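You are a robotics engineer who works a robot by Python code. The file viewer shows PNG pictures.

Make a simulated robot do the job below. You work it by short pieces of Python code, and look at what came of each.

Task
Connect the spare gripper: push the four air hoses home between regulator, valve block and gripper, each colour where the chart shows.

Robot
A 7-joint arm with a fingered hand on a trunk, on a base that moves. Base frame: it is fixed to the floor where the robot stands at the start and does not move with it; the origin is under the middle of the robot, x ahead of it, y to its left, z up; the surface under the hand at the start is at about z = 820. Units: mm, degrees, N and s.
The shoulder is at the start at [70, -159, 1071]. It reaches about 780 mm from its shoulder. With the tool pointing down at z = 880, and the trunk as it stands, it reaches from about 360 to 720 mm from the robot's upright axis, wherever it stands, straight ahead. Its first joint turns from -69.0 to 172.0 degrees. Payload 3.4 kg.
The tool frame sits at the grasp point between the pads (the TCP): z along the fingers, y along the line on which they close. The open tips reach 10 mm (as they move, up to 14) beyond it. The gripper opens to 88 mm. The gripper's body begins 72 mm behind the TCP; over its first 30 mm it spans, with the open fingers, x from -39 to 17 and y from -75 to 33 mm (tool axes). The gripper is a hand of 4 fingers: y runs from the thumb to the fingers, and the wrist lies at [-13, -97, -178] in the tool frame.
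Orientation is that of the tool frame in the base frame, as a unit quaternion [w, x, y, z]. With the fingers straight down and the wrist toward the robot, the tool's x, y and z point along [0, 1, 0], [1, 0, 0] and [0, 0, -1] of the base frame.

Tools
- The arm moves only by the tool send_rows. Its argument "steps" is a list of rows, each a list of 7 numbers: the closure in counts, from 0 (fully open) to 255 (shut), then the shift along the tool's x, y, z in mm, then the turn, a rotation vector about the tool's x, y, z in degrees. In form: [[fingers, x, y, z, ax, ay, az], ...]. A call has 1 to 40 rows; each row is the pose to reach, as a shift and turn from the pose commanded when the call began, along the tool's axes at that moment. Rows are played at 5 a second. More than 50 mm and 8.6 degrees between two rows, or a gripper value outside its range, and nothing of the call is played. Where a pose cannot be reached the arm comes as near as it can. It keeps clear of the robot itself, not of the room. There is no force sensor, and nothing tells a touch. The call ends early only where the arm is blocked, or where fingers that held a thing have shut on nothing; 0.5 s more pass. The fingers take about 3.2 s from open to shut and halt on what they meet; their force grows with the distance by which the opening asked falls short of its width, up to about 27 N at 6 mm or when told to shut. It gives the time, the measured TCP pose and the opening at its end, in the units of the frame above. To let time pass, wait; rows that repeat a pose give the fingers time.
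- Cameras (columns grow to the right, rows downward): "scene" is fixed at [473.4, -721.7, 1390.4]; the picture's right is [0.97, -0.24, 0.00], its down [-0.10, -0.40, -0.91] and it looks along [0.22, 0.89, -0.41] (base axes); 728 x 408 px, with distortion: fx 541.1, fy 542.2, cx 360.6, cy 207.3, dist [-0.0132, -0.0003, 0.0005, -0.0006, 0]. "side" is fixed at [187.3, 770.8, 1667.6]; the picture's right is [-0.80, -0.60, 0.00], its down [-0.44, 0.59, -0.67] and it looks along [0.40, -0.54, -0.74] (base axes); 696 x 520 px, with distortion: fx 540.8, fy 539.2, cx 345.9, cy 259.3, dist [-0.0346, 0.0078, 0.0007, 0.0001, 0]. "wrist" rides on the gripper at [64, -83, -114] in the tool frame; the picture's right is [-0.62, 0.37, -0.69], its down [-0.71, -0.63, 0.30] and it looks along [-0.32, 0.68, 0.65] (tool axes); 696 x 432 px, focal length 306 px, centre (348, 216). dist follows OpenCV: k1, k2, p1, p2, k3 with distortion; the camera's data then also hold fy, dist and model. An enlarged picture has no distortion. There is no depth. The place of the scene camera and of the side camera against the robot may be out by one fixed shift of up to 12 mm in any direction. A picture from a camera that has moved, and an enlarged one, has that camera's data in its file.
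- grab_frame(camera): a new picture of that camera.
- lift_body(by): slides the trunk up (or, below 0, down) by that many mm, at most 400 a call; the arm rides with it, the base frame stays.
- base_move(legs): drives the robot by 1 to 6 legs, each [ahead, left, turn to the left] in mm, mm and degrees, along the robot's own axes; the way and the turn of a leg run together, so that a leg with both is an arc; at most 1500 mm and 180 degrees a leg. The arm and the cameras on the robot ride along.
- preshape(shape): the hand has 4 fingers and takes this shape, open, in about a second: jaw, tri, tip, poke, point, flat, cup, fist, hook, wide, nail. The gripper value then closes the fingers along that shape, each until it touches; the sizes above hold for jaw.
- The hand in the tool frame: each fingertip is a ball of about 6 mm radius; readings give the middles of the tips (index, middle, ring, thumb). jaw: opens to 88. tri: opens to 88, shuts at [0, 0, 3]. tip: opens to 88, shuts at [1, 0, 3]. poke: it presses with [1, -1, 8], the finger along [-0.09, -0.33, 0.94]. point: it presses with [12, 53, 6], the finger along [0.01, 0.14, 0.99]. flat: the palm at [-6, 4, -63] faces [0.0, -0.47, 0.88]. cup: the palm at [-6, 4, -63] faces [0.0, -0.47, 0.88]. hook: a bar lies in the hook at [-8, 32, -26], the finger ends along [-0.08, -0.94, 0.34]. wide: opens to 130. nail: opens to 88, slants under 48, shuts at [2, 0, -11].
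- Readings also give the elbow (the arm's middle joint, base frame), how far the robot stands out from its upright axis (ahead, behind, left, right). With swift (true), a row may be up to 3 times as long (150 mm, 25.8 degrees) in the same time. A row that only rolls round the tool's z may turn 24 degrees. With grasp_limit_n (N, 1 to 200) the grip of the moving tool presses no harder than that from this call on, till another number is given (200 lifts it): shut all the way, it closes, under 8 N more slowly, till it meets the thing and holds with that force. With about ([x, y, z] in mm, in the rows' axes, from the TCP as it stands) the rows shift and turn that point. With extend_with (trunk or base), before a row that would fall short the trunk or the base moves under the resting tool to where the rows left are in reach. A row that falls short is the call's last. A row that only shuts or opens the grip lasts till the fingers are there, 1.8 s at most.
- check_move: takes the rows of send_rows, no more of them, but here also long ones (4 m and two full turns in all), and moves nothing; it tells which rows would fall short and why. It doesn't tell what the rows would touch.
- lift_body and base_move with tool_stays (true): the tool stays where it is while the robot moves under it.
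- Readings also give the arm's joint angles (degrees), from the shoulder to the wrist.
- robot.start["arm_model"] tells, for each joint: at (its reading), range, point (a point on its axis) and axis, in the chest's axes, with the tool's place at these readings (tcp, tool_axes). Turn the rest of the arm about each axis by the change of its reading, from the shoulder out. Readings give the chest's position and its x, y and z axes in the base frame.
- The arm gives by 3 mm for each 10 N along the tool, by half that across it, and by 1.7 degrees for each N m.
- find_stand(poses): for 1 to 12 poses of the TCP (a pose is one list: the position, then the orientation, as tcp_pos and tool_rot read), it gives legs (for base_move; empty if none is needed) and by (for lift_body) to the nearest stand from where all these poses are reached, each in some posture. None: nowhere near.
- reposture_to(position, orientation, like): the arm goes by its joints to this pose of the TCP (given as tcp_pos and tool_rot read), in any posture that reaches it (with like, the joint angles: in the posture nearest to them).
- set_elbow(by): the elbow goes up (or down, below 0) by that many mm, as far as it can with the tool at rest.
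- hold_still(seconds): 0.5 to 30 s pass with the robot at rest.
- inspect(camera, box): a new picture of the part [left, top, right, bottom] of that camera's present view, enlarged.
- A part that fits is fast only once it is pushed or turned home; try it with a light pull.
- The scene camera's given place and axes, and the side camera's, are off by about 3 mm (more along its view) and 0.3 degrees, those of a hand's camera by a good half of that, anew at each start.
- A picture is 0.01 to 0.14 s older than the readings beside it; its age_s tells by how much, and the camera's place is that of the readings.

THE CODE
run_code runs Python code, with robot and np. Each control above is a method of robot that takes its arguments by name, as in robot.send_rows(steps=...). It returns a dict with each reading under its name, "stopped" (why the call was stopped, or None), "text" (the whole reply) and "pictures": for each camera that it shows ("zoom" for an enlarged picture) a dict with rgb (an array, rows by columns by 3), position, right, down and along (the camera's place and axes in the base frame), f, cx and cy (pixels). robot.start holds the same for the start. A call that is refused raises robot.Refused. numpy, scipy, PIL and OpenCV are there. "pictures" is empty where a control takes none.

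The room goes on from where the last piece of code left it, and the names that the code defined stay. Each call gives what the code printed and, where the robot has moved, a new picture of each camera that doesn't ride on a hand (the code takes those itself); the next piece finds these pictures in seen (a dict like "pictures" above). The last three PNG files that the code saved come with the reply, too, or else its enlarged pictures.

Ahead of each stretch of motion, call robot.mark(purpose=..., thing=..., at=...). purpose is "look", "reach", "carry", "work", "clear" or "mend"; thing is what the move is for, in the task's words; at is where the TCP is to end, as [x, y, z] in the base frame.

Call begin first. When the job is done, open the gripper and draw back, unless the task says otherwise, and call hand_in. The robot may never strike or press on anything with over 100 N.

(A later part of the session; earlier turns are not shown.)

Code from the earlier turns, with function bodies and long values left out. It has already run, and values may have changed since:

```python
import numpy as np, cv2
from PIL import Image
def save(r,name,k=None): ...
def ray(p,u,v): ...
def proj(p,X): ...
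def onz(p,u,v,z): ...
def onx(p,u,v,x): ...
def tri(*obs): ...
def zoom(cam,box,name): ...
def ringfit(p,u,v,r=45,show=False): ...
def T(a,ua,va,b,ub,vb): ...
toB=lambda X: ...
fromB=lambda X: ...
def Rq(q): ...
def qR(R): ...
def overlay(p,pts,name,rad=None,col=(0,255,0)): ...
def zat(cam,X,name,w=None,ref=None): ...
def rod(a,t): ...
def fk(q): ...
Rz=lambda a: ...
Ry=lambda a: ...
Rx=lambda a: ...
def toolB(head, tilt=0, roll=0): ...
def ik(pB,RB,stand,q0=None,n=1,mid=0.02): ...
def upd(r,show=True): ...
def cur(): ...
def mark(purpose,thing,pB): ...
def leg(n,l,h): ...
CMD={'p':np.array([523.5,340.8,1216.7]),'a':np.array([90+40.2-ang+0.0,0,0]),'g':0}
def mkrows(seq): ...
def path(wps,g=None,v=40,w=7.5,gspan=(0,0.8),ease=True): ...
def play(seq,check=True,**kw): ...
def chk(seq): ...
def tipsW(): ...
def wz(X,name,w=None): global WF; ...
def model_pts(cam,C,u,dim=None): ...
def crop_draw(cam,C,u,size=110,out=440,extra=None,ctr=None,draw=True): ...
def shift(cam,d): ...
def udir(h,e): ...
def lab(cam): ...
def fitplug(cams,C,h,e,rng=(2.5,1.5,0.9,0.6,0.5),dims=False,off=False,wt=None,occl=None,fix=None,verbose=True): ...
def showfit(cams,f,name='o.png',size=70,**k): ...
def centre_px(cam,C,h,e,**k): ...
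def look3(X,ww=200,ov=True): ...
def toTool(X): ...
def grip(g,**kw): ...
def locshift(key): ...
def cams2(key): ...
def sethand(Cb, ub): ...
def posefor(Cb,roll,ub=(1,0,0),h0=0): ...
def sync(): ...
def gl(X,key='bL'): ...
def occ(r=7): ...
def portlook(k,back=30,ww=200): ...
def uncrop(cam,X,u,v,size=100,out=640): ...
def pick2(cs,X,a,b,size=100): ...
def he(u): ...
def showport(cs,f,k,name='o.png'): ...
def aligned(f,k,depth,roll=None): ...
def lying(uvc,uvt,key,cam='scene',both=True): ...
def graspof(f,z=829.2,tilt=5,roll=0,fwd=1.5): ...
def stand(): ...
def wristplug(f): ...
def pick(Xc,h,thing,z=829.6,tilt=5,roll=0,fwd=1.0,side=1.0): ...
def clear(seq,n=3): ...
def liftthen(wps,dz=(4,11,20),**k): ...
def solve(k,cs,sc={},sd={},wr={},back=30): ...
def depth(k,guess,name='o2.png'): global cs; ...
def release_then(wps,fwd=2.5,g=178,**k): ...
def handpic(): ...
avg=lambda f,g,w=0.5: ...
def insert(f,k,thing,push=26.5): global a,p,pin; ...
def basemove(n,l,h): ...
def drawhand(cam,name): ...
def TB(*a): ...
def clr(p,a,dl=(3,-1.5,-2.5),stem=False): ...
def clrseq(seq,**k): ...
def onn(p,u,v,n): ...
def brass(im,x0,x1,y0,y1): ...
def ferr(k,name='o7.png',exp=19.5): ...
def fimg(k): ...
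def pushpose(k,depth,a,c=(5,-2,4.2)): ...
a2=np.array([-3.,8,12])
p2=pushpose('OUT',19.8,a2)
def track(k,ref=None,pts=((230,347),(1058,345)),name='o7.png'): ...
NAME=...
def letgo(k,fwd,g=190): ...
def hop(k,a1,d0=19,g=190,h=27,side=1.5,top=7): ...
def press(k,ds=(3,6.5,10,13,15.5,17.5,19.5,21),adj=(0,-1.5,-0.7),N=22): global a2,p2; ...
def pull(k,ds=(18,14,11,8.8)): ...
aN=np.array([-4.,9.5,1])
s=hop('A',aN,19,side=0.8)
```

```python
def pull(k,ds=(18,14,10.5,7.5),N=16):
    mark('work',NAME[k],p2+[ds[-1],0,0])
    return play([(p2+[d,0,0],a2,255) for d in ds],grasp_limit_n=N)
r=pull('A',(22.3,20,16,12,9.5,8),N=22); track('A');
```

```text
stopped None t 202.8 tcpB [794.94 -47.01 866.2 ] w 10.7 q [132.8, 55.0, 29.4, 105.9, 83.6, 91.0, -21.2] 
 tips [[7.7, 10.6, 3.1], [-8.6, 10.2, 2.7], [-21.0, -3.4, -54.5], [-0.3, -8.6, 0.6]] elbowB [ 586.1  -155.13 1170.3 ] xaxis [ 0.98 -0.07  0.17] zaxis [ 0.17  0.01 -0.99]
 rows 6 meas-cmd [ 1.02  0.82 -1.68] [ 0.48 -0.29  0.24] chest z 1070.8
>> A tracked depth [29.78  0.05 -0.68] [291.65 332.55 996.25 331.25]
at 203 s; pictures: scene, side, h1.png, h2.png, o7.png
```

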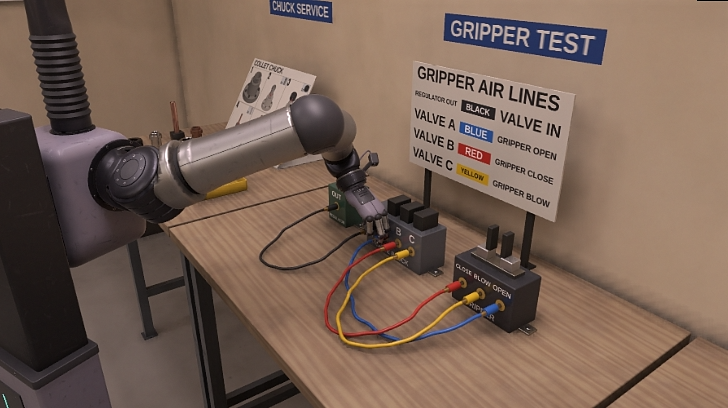

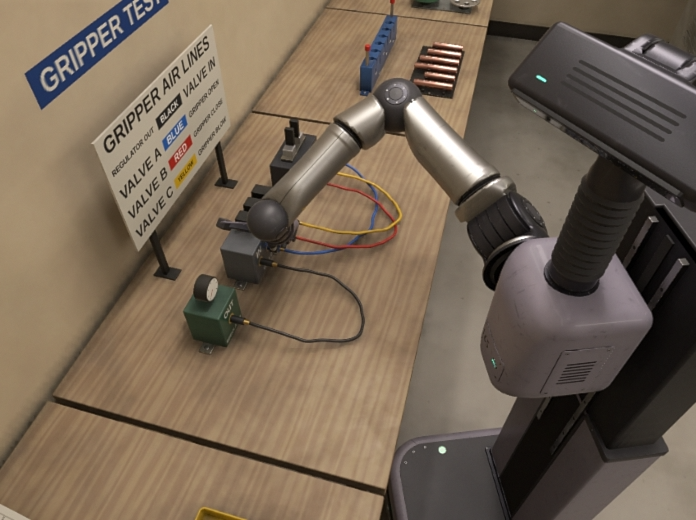

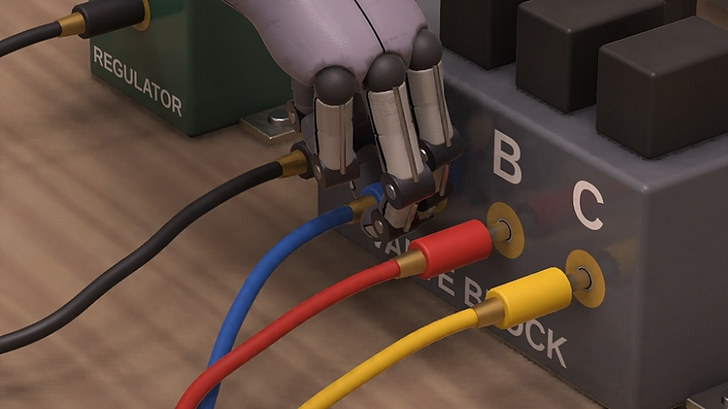

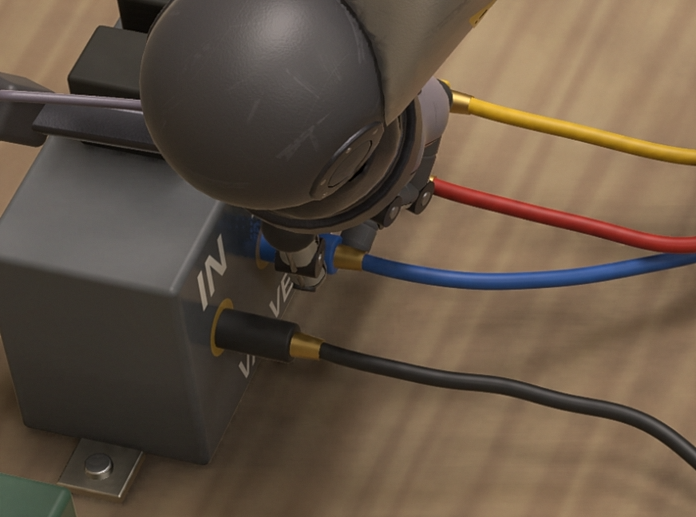

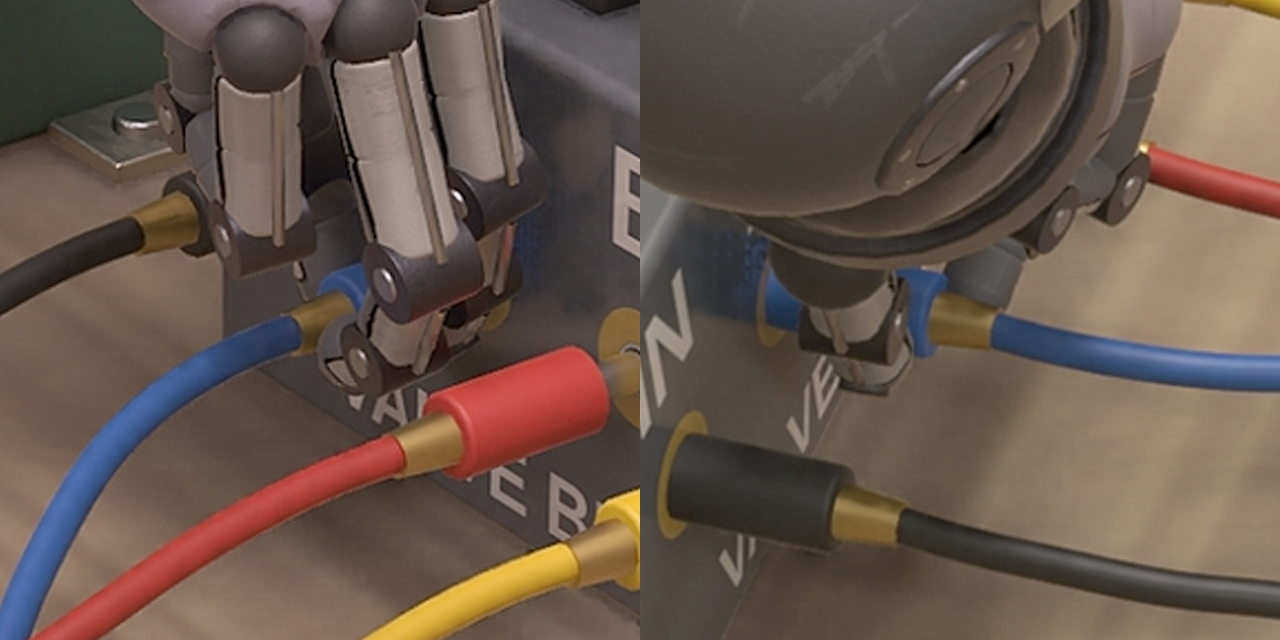

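```python
def letgo(k,g=190):
    pn=CMD['p'];a=CMD['a'];mark('clear',NAME[k],pn)
    return play([(pn,a,g)])
def show(*names):
    for n in names: Image.open(n).save(n)
letgo('A')
DL=np.array([4.6,-0.1,-2.0]); aN=np.array([-3.5,9,1])
s=hop('B',aN,19,side=0.7); clrseq(s)
mark('reach',NAME['B'],s[-1][0]); r=play(s)
track('A',name='o8.png'); track('B'); handpic(); show('o8.png','o7.png')
```

```text
stopped None t 204.2 tcpB [794.04 -47.94 867.2 ] w 22.8 q [132.8, 55.0, 29.4, 106.1, 83.7, 91.0, -21.2] 
 tips [[7.0, 16.8, 2.7], [-6.9, 16.9, 3.3], [-21.7, -7.1, -48.4], [0.5, -16.4, 1.7]] elbowB [ 586.1  -155.13 1170.3 ] xaxis [ 0.98 -0.07  0.17] zaxis [ 0.17  0.01 -0.99]
 rows 1 meas-cmd [ 0.11 -0.11 -0.68] [ 0.51 -0.17  0.11] chest z 1071.5
[((8.7, 'valve', 'dip'), 0), ((11.5, 'valve', 'dip'), 1), ((14.3, 'valve', 'dip'), 2), ((14.5, 'valve', 'dip'), 7)]
stopped None t 206.3 tcpB [787.37 -87.14 865.8 ] w 24.1 q [138.0, 63.8, 25.6, 108.5, 78.0, 93.2, -26.0] 
 tips [[8.6, 16.4, 3.2], [-6.9, 16.9, 3.3], [-21.0, -5.5, -45.6], [0.2, -17.8, 2.6]] elbowB [ 563.85 -190.21 1153.9 ] xaxis [ 0.99 -0.07  0.16] zaxis [ 0.16  0.01 -0.99]
 rows 8 meas-cmd [ 1.02  1.81 -2.34] [ 0.4   0.05 -0.29] chest z 1071.9
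>> A tracked depth [28.65  0.56 -0.89] [277.45 339.25 996.35 330.25]
>> B tracked depth [27.24 -1.6   1.05] [ 279.55  336.55 1008.65  313.55]
at 206 s; pictures: scene, side, w1.png, o8.png, o7.png
```

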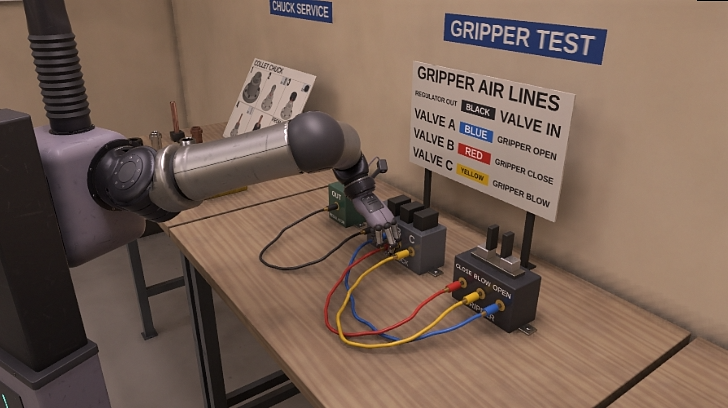

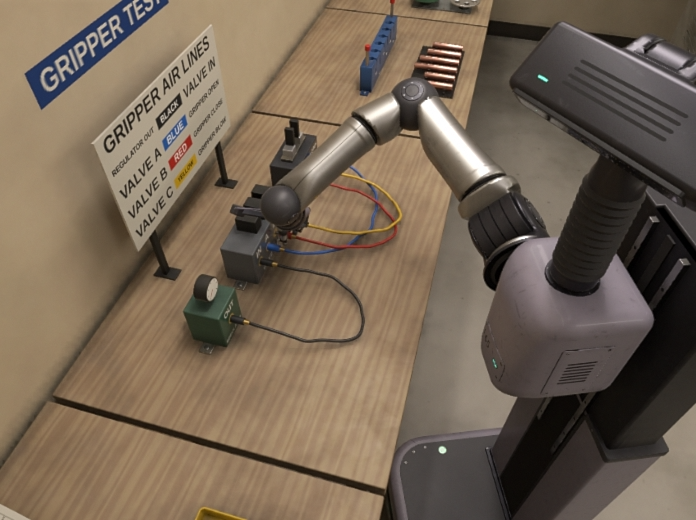

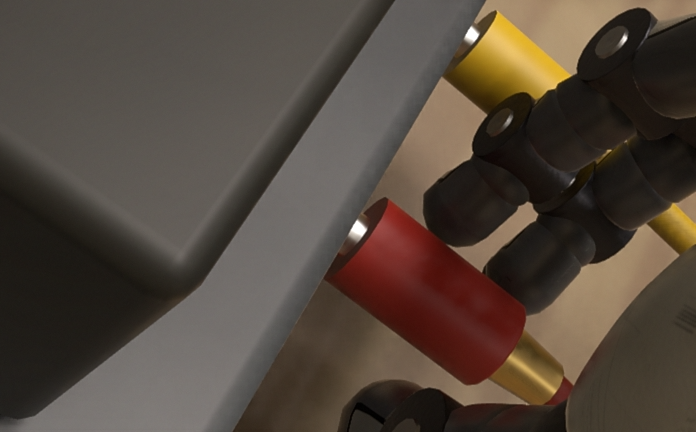

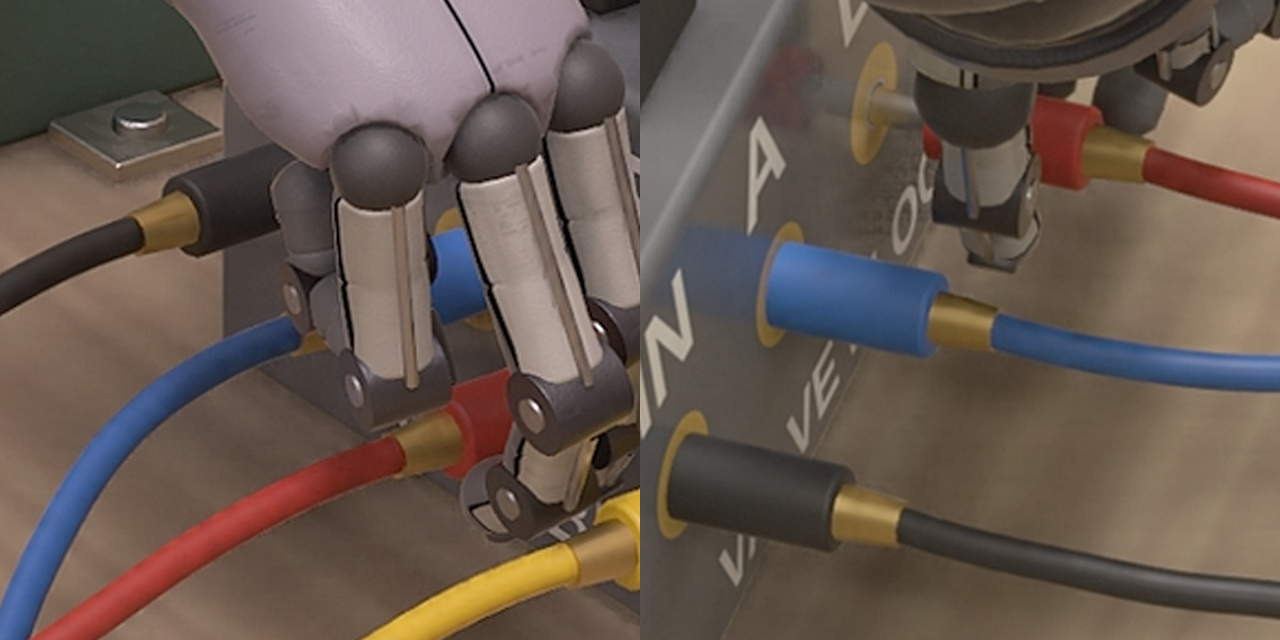

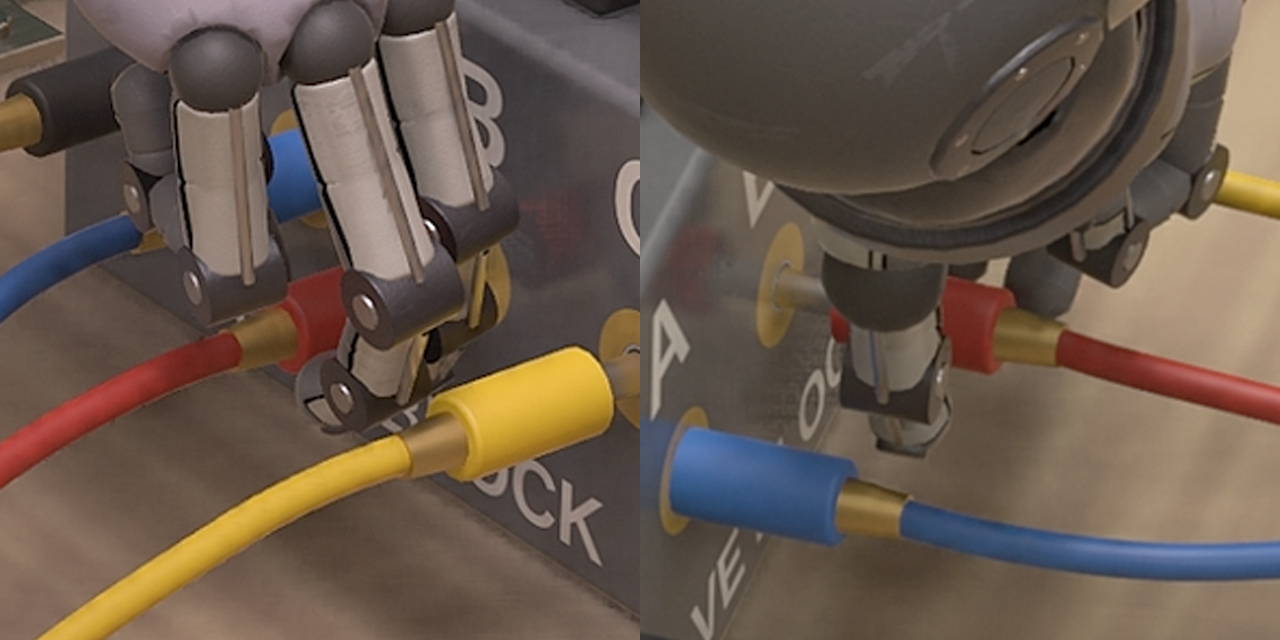

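```python
REFS={}
def setref(k): REFS[k]=fimg(k)[0].copy()
def track2(k,d0=19.0,name='o7.png'):
    ref=REFS[k];im,c2,X2=fimg(k);pts=((233,352),(1060,344));out=[]
    def ch(I):
        I=cv2.GaussianBlur(I.astype(np.float32),(0,0),1.5);return I/(I.sum(2,keepdims=True)+20)
    for (x0,x1,y0,y1),pt,(l,r_) in zip(((208,262,326,380),(1030,1092,322,370)),pts,((20,90),(90,20))):
        Tm=ch(ref)[y0:y1,x0:x1];Rg=ch(im)[y0-45:y1+25,x0-l:x1+r_]
        m=cv2.matchTemplate(Rg,Tm,cv2.TM_CCOEFF_NORMED);m=cv2.resize(m,None,fx=10,fy=10,interpolation=cv2.INTER_CUBIC)
        j,i=np.unravel_index(m.argmax(),m.shape);out.append((pt[0]+(i+.5)/10-.5-l,pt[1]+(j+.5)/10-.5-45))
    o=pick2(c2,X2,*out)[0]-pick2(c2,X2,*pts)[0];print('>>',k,'moved',o,np.array(out).ravel());Image.fromarray(im).save(name);return o
setref('B')
r=press('B',ds=(3,6.5,10,13,15.5,18,20,21.8),adj=(0.2,-1.0,0.9)); track2('B'); handpic();
```

```text
stopped None t 208.0 tcpB [786.9  -89.96 866.5 ] w 9.7 q [138.4, 64.0, 25.5, 108.4, 77.8, 93.3, -26.3] 
 tips [[5.6, 10.2, 3.3], [-8.2, 11.5, 3.0], [-21.2, -6.1, -51.7], [0.3, -9.7, 2.3]] elbowB [ 565.14 -186.96 1155.5 ] xaxis [ 0.98 -0.07  0.16] zaxis [ 0.16  0.02 -0.99]
 rows 2 meas-cmd [ 0.35 -0.01 -2.54] [ 0.49 -0.09 -0.4 ] chest z 1071.9
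stopped None t 210.0 tcpB [800.89 -91.29 867.3 ] w 9.7 q [135.6, 61.4, 26.7, 103.6, 79.3, 91.2, -28.7] 
 tips [[5.6, 10.2, 3.3], [-8.2, 11.5, 3.0], [-20.9, -3.7, -56.0], [-2.5, -10.0, 1.9]] elbowB [ 572.44 -179.63 1156.5 ] xaxis [ 0.99 -0.07  0.15] zaxis [ 0.15  0.02 -0.99]
 rows 8 meas-cmd [-7.47 -1.35 -1.74] [ 0.53  0.14 -0.17] chest z 1072.1
t: 210.0
tcp_pos: [778.4, 209.4, 867.3]
tool_rot: [-0.025, 0.985, 0.154, 0.074]
grip_width: 9.7
shape: tri
fingertips: [[5.6, 10.2, 3.3], [-8.2, 11.5, 3.0], [-20.9, -3.7, -56.0], [-2.5, -10.0, 1.9]]
joint angles: [135.6, 61.4, 26.7, 103.6, 79.3, 91.2, -28.7]
elbow: [598.4, 43.3, 1156.5]
joints allow a turn about the tool's z of: [230.0, -50.0]
trunk travel left (down, up): [-694.0, 146.0]
robot x, y, heading: [191.3, 201.1, 43.5]
stands out: [539.0, 252.0, 258.0, 473.0]
chest position: [184.9, 201.3, 1072.1]
chest axes: [[0.7279, 0.6857, 0.0024], [-0.6857, 0.7279, 0.0005], [-0.0015, -0.002, 1.0]]
>> B moved [11.29 -1.17  0.43] [295.35 332.15 993.75 323.45]
at 210 s; pictures: scene, side, h2.png, o7.png, w1.png
```

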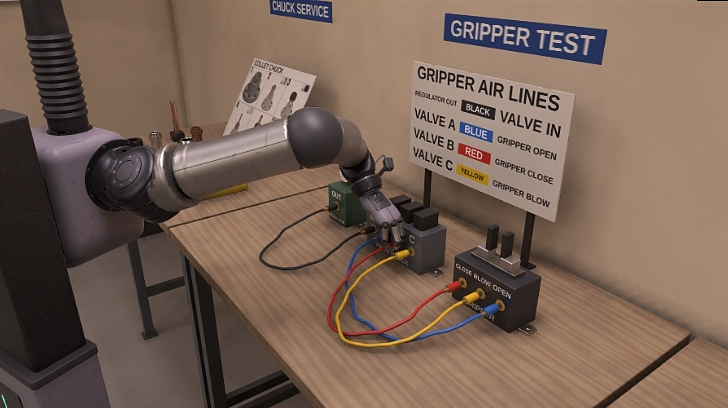

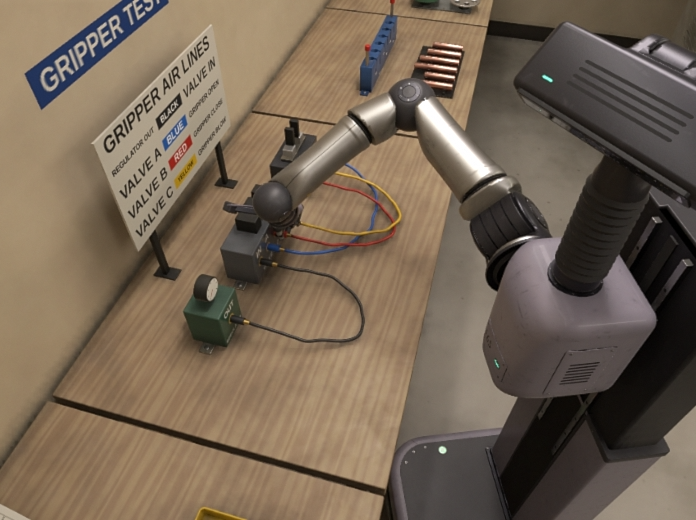

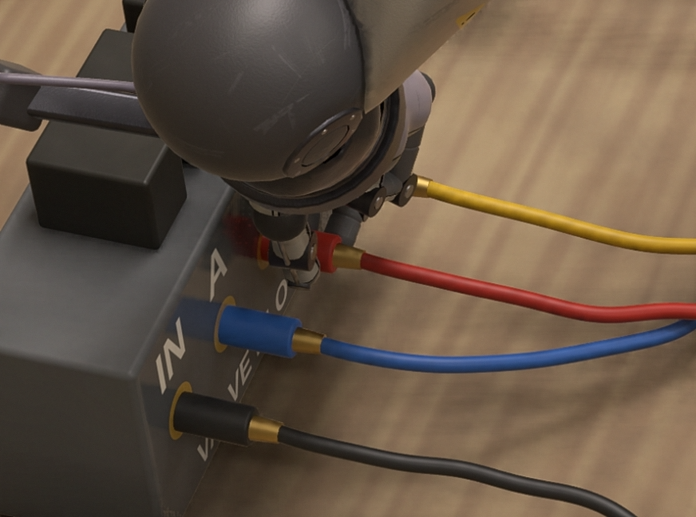

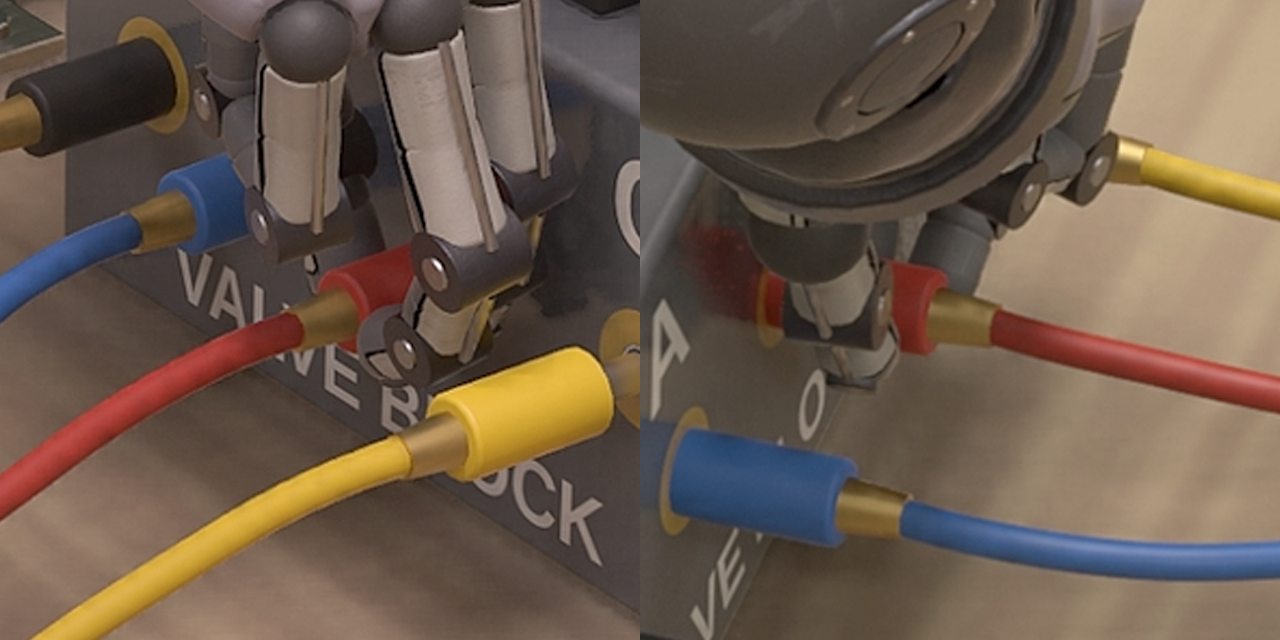

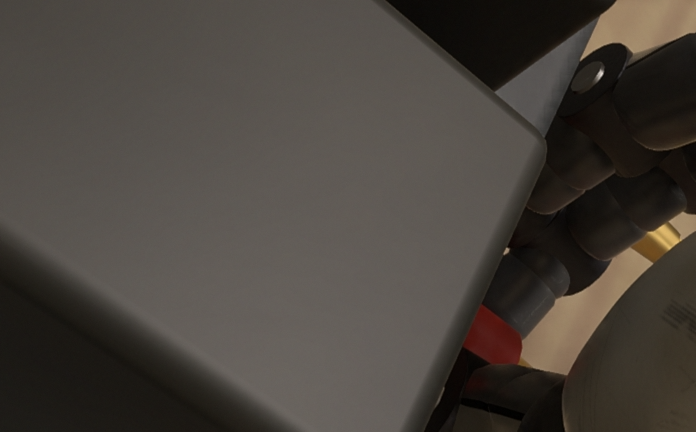

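```python
r=pull('B',(19,15,11.5,9,7.8),N=16); o=track2('B',name='o9.png')
if o[0]>10.6:
    letgo('B')
    DL=np.array([4.4,-0.1,-1.4]); aN=np.array([-4,9.5,2])
    s=hop('C',aN,19.3,side=0.5); clrseq(s)
    mark('reach',NAME['C'],s[-1][0]); r=play(s)
    setref('C'); track2('C'); handpic(); show('o9.png','o7.png')
```

```text
stopped None t 211.5 tcpB [796.72 -90.4  867.7 ] w 10.3 q [137.5, 62.9, 25.8, 106.5, 78.0, 92.1, -27.3] 
 tips [[8.0, 9.7, 3.1], [-6.5, 10.9, 2.6], [-20.9, -3.7, -56.0], [2.7, -11.2, 1.8]] elbowB [ 567.08 -185.03 1156.9 ] xaxis [ 0.98 -0.06  0.16] zaxis [ 0.16  0.02 -0.99]
 rows 5 meas-cmd [ 2.37 -0.46 -1.34] [ 0.51 -0.34  0.19] chest z 1071.4
>> B moved [11.23 -0.13  0.47] [290.65 329.65 991.65 327.65]
stopped None t 212.7 tcpB [793.97 -89.74 866.3 ] w 22.6 q [137.6, 63.0, 25.8, 106.7, 78.1, 92.2, -27.2] 
 tips [[7.5, 17.2, 4.2], [-6.7, 17.5, 3.2], [-21.1, -6.3, -48.6], [0.7, -17.4, 2.9]] elbowB [ 567.73 -185.29 1154.5 ] xaxis [ 0.98 -0.07  0.16] zaxis [ 0.16  0.02 -0.99]
 rows 1 meas-cmd [-0.38  0.2  -2.74] [ 0.54 -0.33 -0.17] chest z 1072.2
[((7.8, 'valve', 'dip'), 0), ((10.4, 'valve', 'dip'), 1), ((13.6, 'valve', 'dip'), 2), ((15.3, 'valve', 'dip'), 3)]
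stopped None t 214.8 tcpB [ 786.62 -130.39  867.9 ] w 23.1 q [146.3, 72.6, 19.8, 108.5, 71.6, 94.5, -32.5] 
 tips [[7.5, 17.2, 4.2], [-6.7, 17.5, 3.2], [-21.3, -5.7, -47.2], [1.0, -17.2, 1.5]] elbowB [ 539.17 -219.49 1134.9 ] xaxis [ 0.98 -0.07  0.17] zaxis [ 0.17  0.03 -0.99]
 rows 8 meas-cmd [ 0.22  0.64 -0.63] [ 0.35 -0.06  0.07] chest z 1072.2
>> C moved [0.02 0.02 0.  ] [ 232.65  352.15 1059.55  343.75]
at 215 s; pictures: scene, side, w1.png, o9.png, o7.png
```

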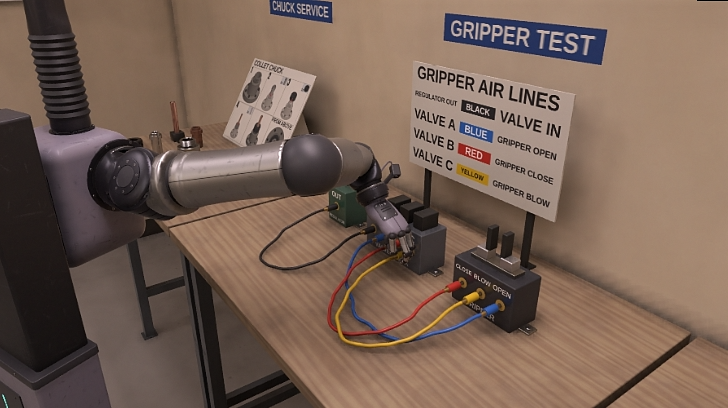

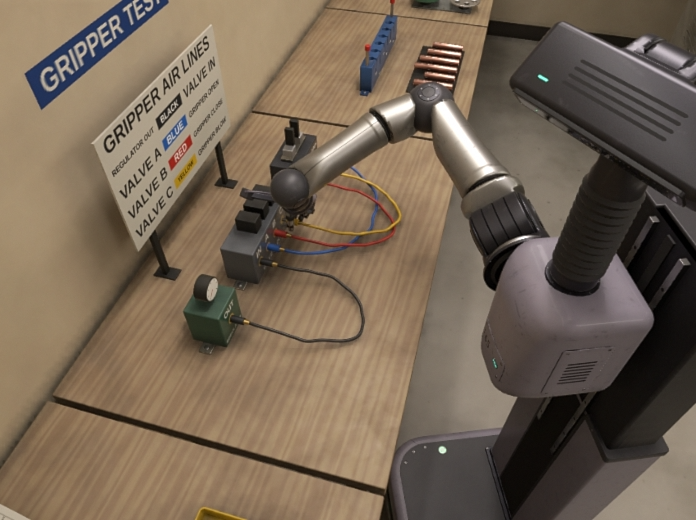

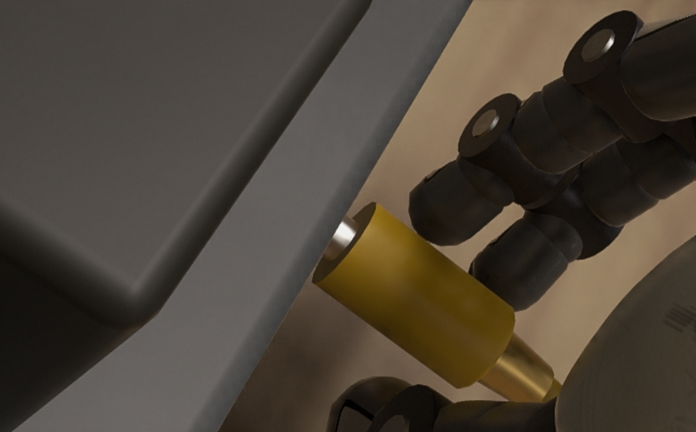

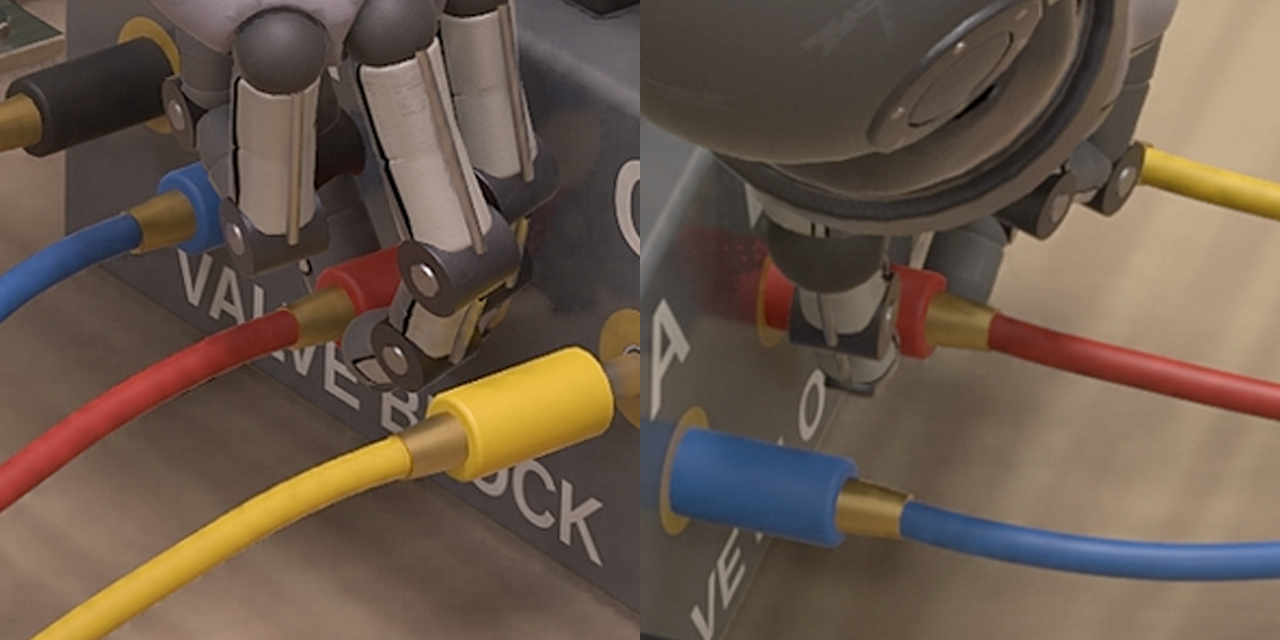

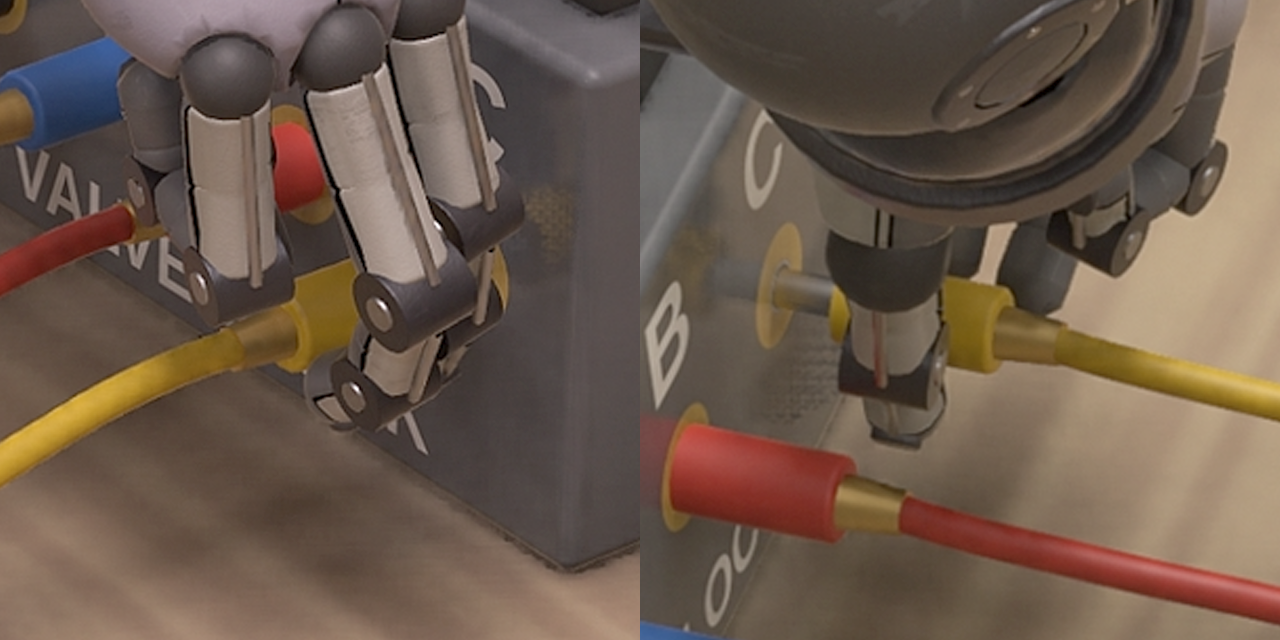

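```python
r=press('C',ds=(3,6.5,10,13,15.5,18,20,21.8),adj=(0.0,0.4,-0.3)); track2('C'); handpic();
```

```text
stopped None t 216.4 tcpB [ 786.12 -130.3   867.6 ] w 13.3 q [146.2, 72.7, 19.8, 108.6, 71.6, 94.5, -32.4] 
 tips [[7.9, 11.1, 2.5], [-6.1, 11.9, 2.0], [-20.8, -5.7, -53.2], [1.2, -9.1, 1.4]] elbowB [ 539.17 -219.49 1134.9 ] xaxis [ 0.98 -0.07  0.17] zaxis [ 0.17  0.03 -0.99]
 rows 2 meas-cmd [-0.28  0.33 -0.63] [ 0.35 -0.06  0.07] chest z 1072.2
stopped None t 218.4 tcpB [ 799.77 -129.77  866.5 ] w 13.1 q [141.6, 68.5, 21.8, 103.3, 74.6, 91.2, -33.9] 
 tips [[7.3, 11.4, 1.5], [-7.2, 11.2, 1.3], [-21.1, -3.7, -56.0], [-1.3, -9.3, 1.1]] elbowB [ 550.74 -208.15 1144.8 ] xaxis [ 0.98 -0.08  0.16] zaxis [ 0.16  0.03 -0.99]
 rows 8 meas-cmd [-8.44  0.85 -1.73] [ 0.37  0.42 -0.28] chest z 1070.4
t: 218.4
tcp_pos: [791.5, 173.2, 866.5]
tool_rot: [-0.032, 0.986, 0.148, 0.075]
grip_width: 13.1
shape: tri
fingertips: [[7.3, 11.4, 1.5], [-7.2, 11.2, 1.3], [-21.1, -3.7, -56.0], [-1.3, -9.3, 1.1]]
joint angles: [141.6, 68.5, 21.8, 103.3, 74.6, 91.2, -33.9]
elbow: [588.7, 8.8, 1144.8]
joints allow a turn about the tool's z of: [240.0, -110.0]
trunk travel left (down, up): [-694.0, 146.0]
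robot x, y, heading: [191.3, 201.1, 43.5]
stands out: [523.0, 252.0, 258.0, 486.0]
chest position: [184.6, 200.2, 1070.4]
chest axes: [[0.728, 0.6856, 0.003], [-0.6856, 0.728, 0.0004], [-0.0019, -0.0023, 1.0]]
>> C moved [11.23 -1.02  0.42] [293.65 331.45 993.65 324.65]
at 218 s; pictures: scene, side, h2.png, o7.png, w1.png
```

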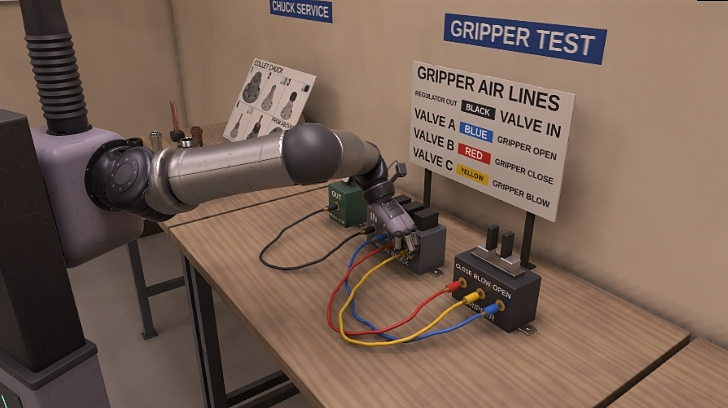

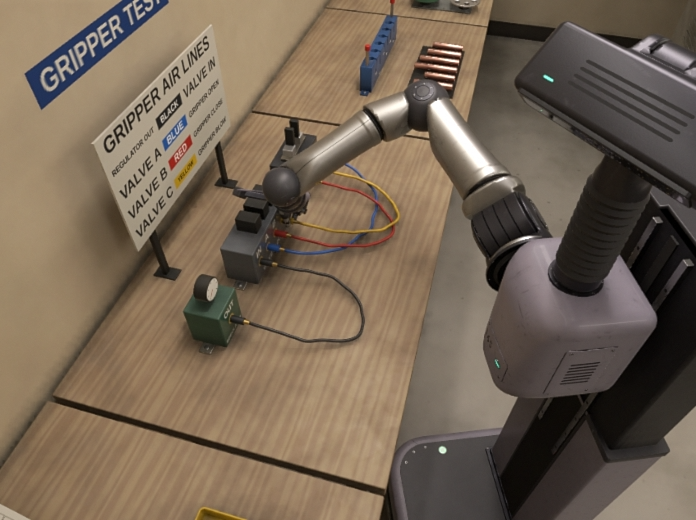

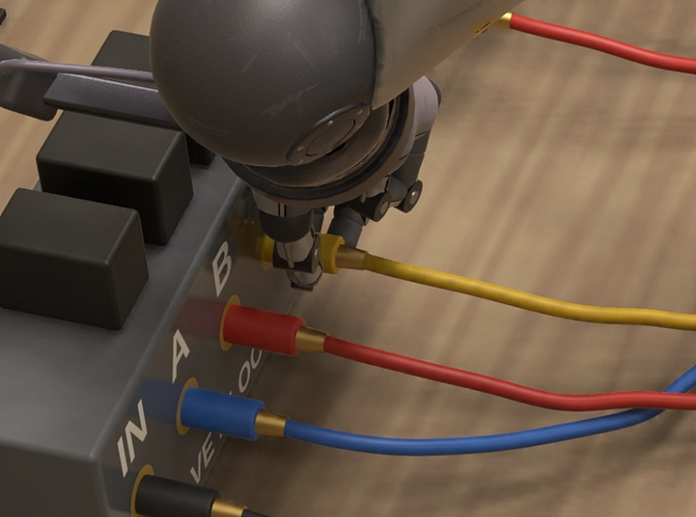

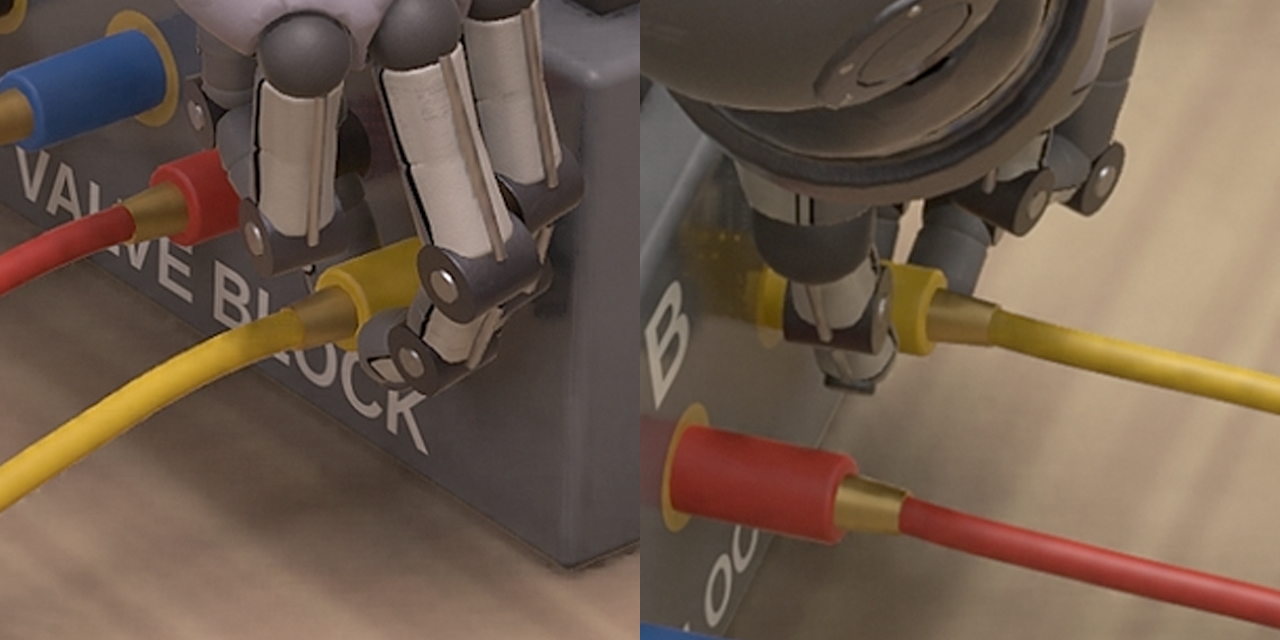

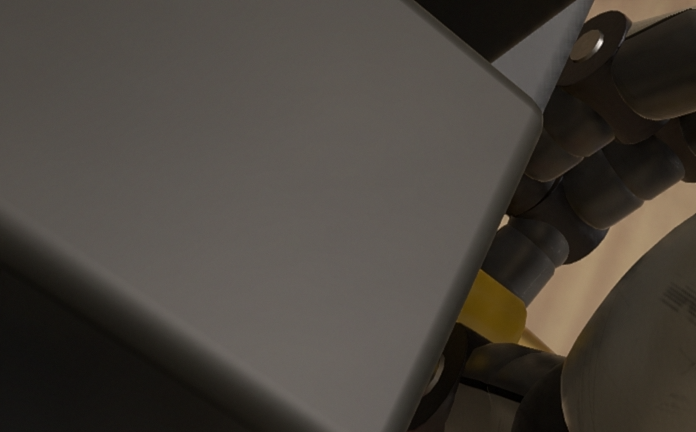

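```python
r=pull('C',(19,15,11.5,9,7.8),N=16); o=track2('C',name='o9.png')
DL=np.array([4.6,0.0,-1.3]); aN=np.array([-4,9.5,1])
sv=dict(CMD);CMD['g']=190
s=hop('CLOSE',aN,19,side=0.5); clrseq(s); clear(s);CMD.update(sv)
s2=list(s)
for k in ['CLOSE','BLOW','OPEN']:
    p=pushpose(k,19,aN); s2+=[(p+[0,0,28],aN,190),(p,aN,190),(p+[22,0,0],aN,190),(p+[10,0,28],aN,190)]
rr=robot.check_move(steps=mkrows(s2)); print({k:v for k,v in rr.items() if k!='pictures'})
for x in s: print(x[0])
show('o9.png')
```

```text
stopped None t 220.0 tcpB [ 796.28 -129.9   867.4 ] w 12.5 q [144.4, 70.7, 20.5, 106.4, 72.7, 92.8, -33.0] 
 tips [[7.5, 11.8, 3.2], [-7.5, 9.9, 1.7], [-21.1, -3.7, -56.0], [2.9, -9.2, 0.4]] elbowB [ 544.93 -212.52 1137.2 ] xaxis [ 0.98 -0.07  0.17] zaxis [ 0.17  0.03 -0.99]
 rows 5 meas-cmd [ 2.07  0.73 -0.83] [ 0.34 -0.06  0.18] chest z 1070.0
>> C moved [11.15  0.18  0.27] [288.35 329.35 991.75 330.55]
[((10.3, 'valve', 'dip'), 0), ((16.9, 'valve', 'dip'), 1), ((18.5, 'valve', 'thumb'), 2), ((19.9, 'valve', 'thumb'), 3)]
[(('pipi', 'valve'), (17.5, 0)), (('pipi', 'gblock'), (22.1, 8)), (('thumb', 'sol'), (25.5, 0))]
{'stopped': None, 'text': 'every row is in reach\nfingertips at the last pose, as now bent (base frame): [[884.0, -53.0, 891.0], [869.0, -55.0, 890.0], [844.0, -50.0, 944.0], [873.0, -34.0, 893.0]]', 'every row is in reach': '', 'fingertips at the last pose, as now bent (base frame)': [[884.0, -53.0, 891.0], [869.0, -55.0, 890.0], [844.0, -50.0, 944.0], [873.0, -34.0, 893.0]]}
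[ 791.66 -130.63  878.16]
[ 787.43 -137.92  893.05]
[ 786.58 -163.38  895.78]
[ 786.02 -188.99  896.88]
[ 785.1 -214.6  896.9]
[ 784.05 -240.2   895.88]
[ 783.01 -265.67  893.31]
[ 784.54 -273.47  878.57]
[ 786.34 -273.38  868.48]
at 220 s; pictures: scene, side, h1.png, h2.png, o9.png
```

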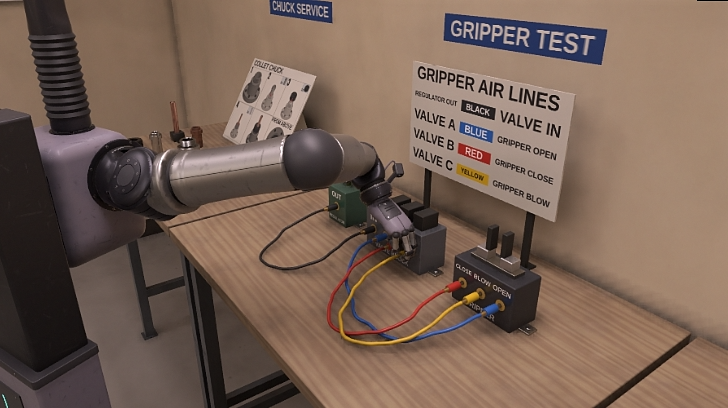

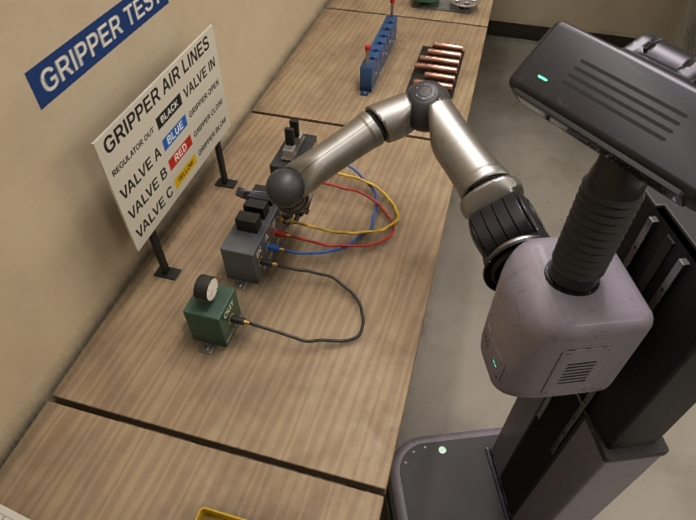

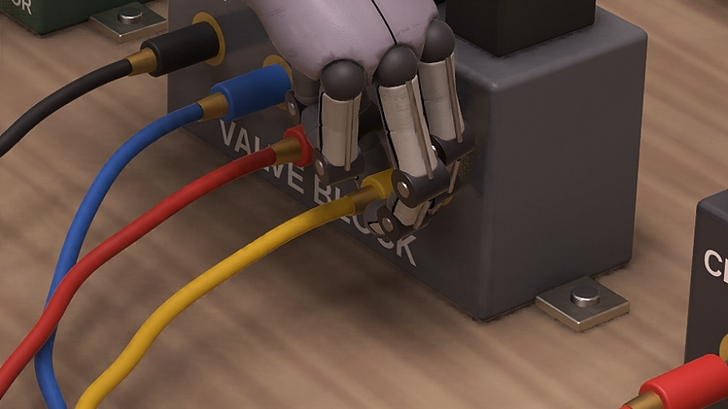

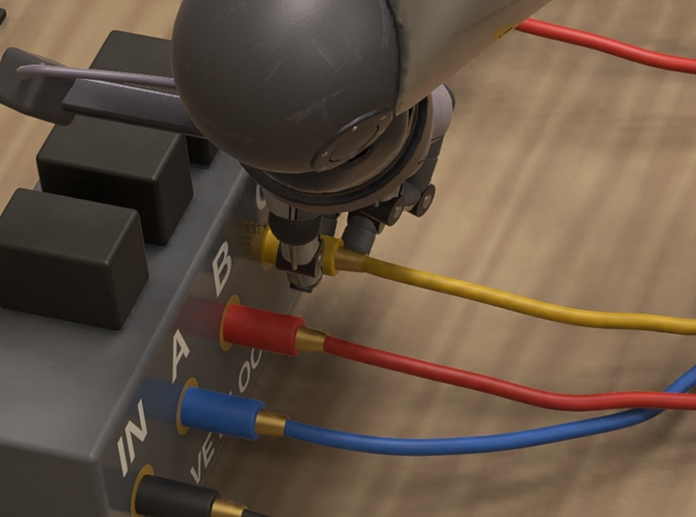

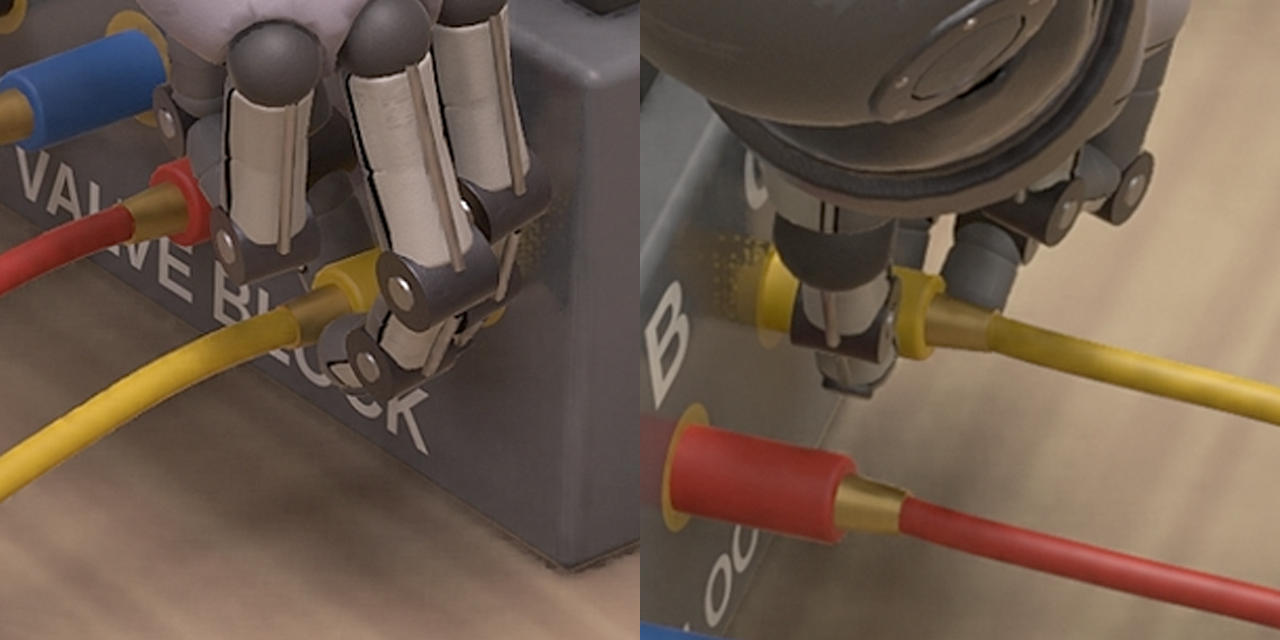

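```python
letgo('C')
pn=CMD['p'];a=CMD['a'];up=-toolB(*a)[:,2];up1=-toolB(*aN)[:,2];p1=pushpose('CLOSE',19,aN)+[0,0.5,0]
A_=pn+up*24+[-2,0.5,0];B_=p1+up1*22
s=path([(A_,a),((A_+B_)/2+[-3,0,10],aN),(B_,aN)],g=190,v=27);clrseq(s);clear(s)
mark('reach',NAME['CLOSE'],p1); r=play(s)
setref('CLOSE'); track2('C',name='o9.png'); track2('CLOSE'); handpic(); show('o9.png','o7.png')
```

```text
stopped None t 221.3 tcpB [ 794.19 -129.19  867.5 ] w 21.9 q [144.4, 70.7, 20.5, 106.4, 72.8, 92.9, -33.0] 
 tips [[5.9, 16.7, 2.5], [-7.1, 16.5, 3.7], [-20.9, -6.7, -47.4], [0.2, -17.7, 2.1]] elbowB [ 544.52 -214.93 1137.9 ] xaxis [ 0.98 -0.07  0.17] zaxis [ 0.17  0.03 -0.99]
 rows 1 meas-cmd [-0.01  1.44 -0.73] [ 0.24 -0.04  0.06] chest z 1070.0
[((10.2, 'valve', 'dip'), 0), ((17.4, 'valve', 'dip'), 1), ((21.3, 'valve', 'thumb'), 2), ((23.8, 'valve', 'thumb'), 3)]
[(('pipi', 'valve'), (17.5, 0)), (('thumb', 'sol'), (25.5, 0)), (('mcpi', 'sol'), (29.5, 0))]
stopped None t 223.4 tcpB [ 782.97 -272.7   887.4 ] w 22.4 q [148.5, 103.7, 40.4, 99.7, 42.5, 105.8, -68.7] 
 tips [[5.9, 16.7, 2.5], [-6.5, 17.5, 3.7], [-21.2, -6.1, -47.1], [0.1, -18.0, 2.7]] elbowB [ 467.1  -259.83 1019.3 ] xaxis [ 0.98 -0.08  0.17] zaxis [ 0.17  0.02 -0.98]
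 rows 8 meas-cmd [ 0.28  0.8  -2.77] [ 0.59 -0.42 -0.11] chest z 1070.0
>> C moved [11.02 -0.16  0.07] [289.35 331.35 993.55 330.45]
>> CLOSE moved [-0.01 -0.01 -0.  ] [ 233.25  351.85 1060.35  344.25]
at 223 s; pictures: scene, side, w1.png, o9.png, o7.png
```

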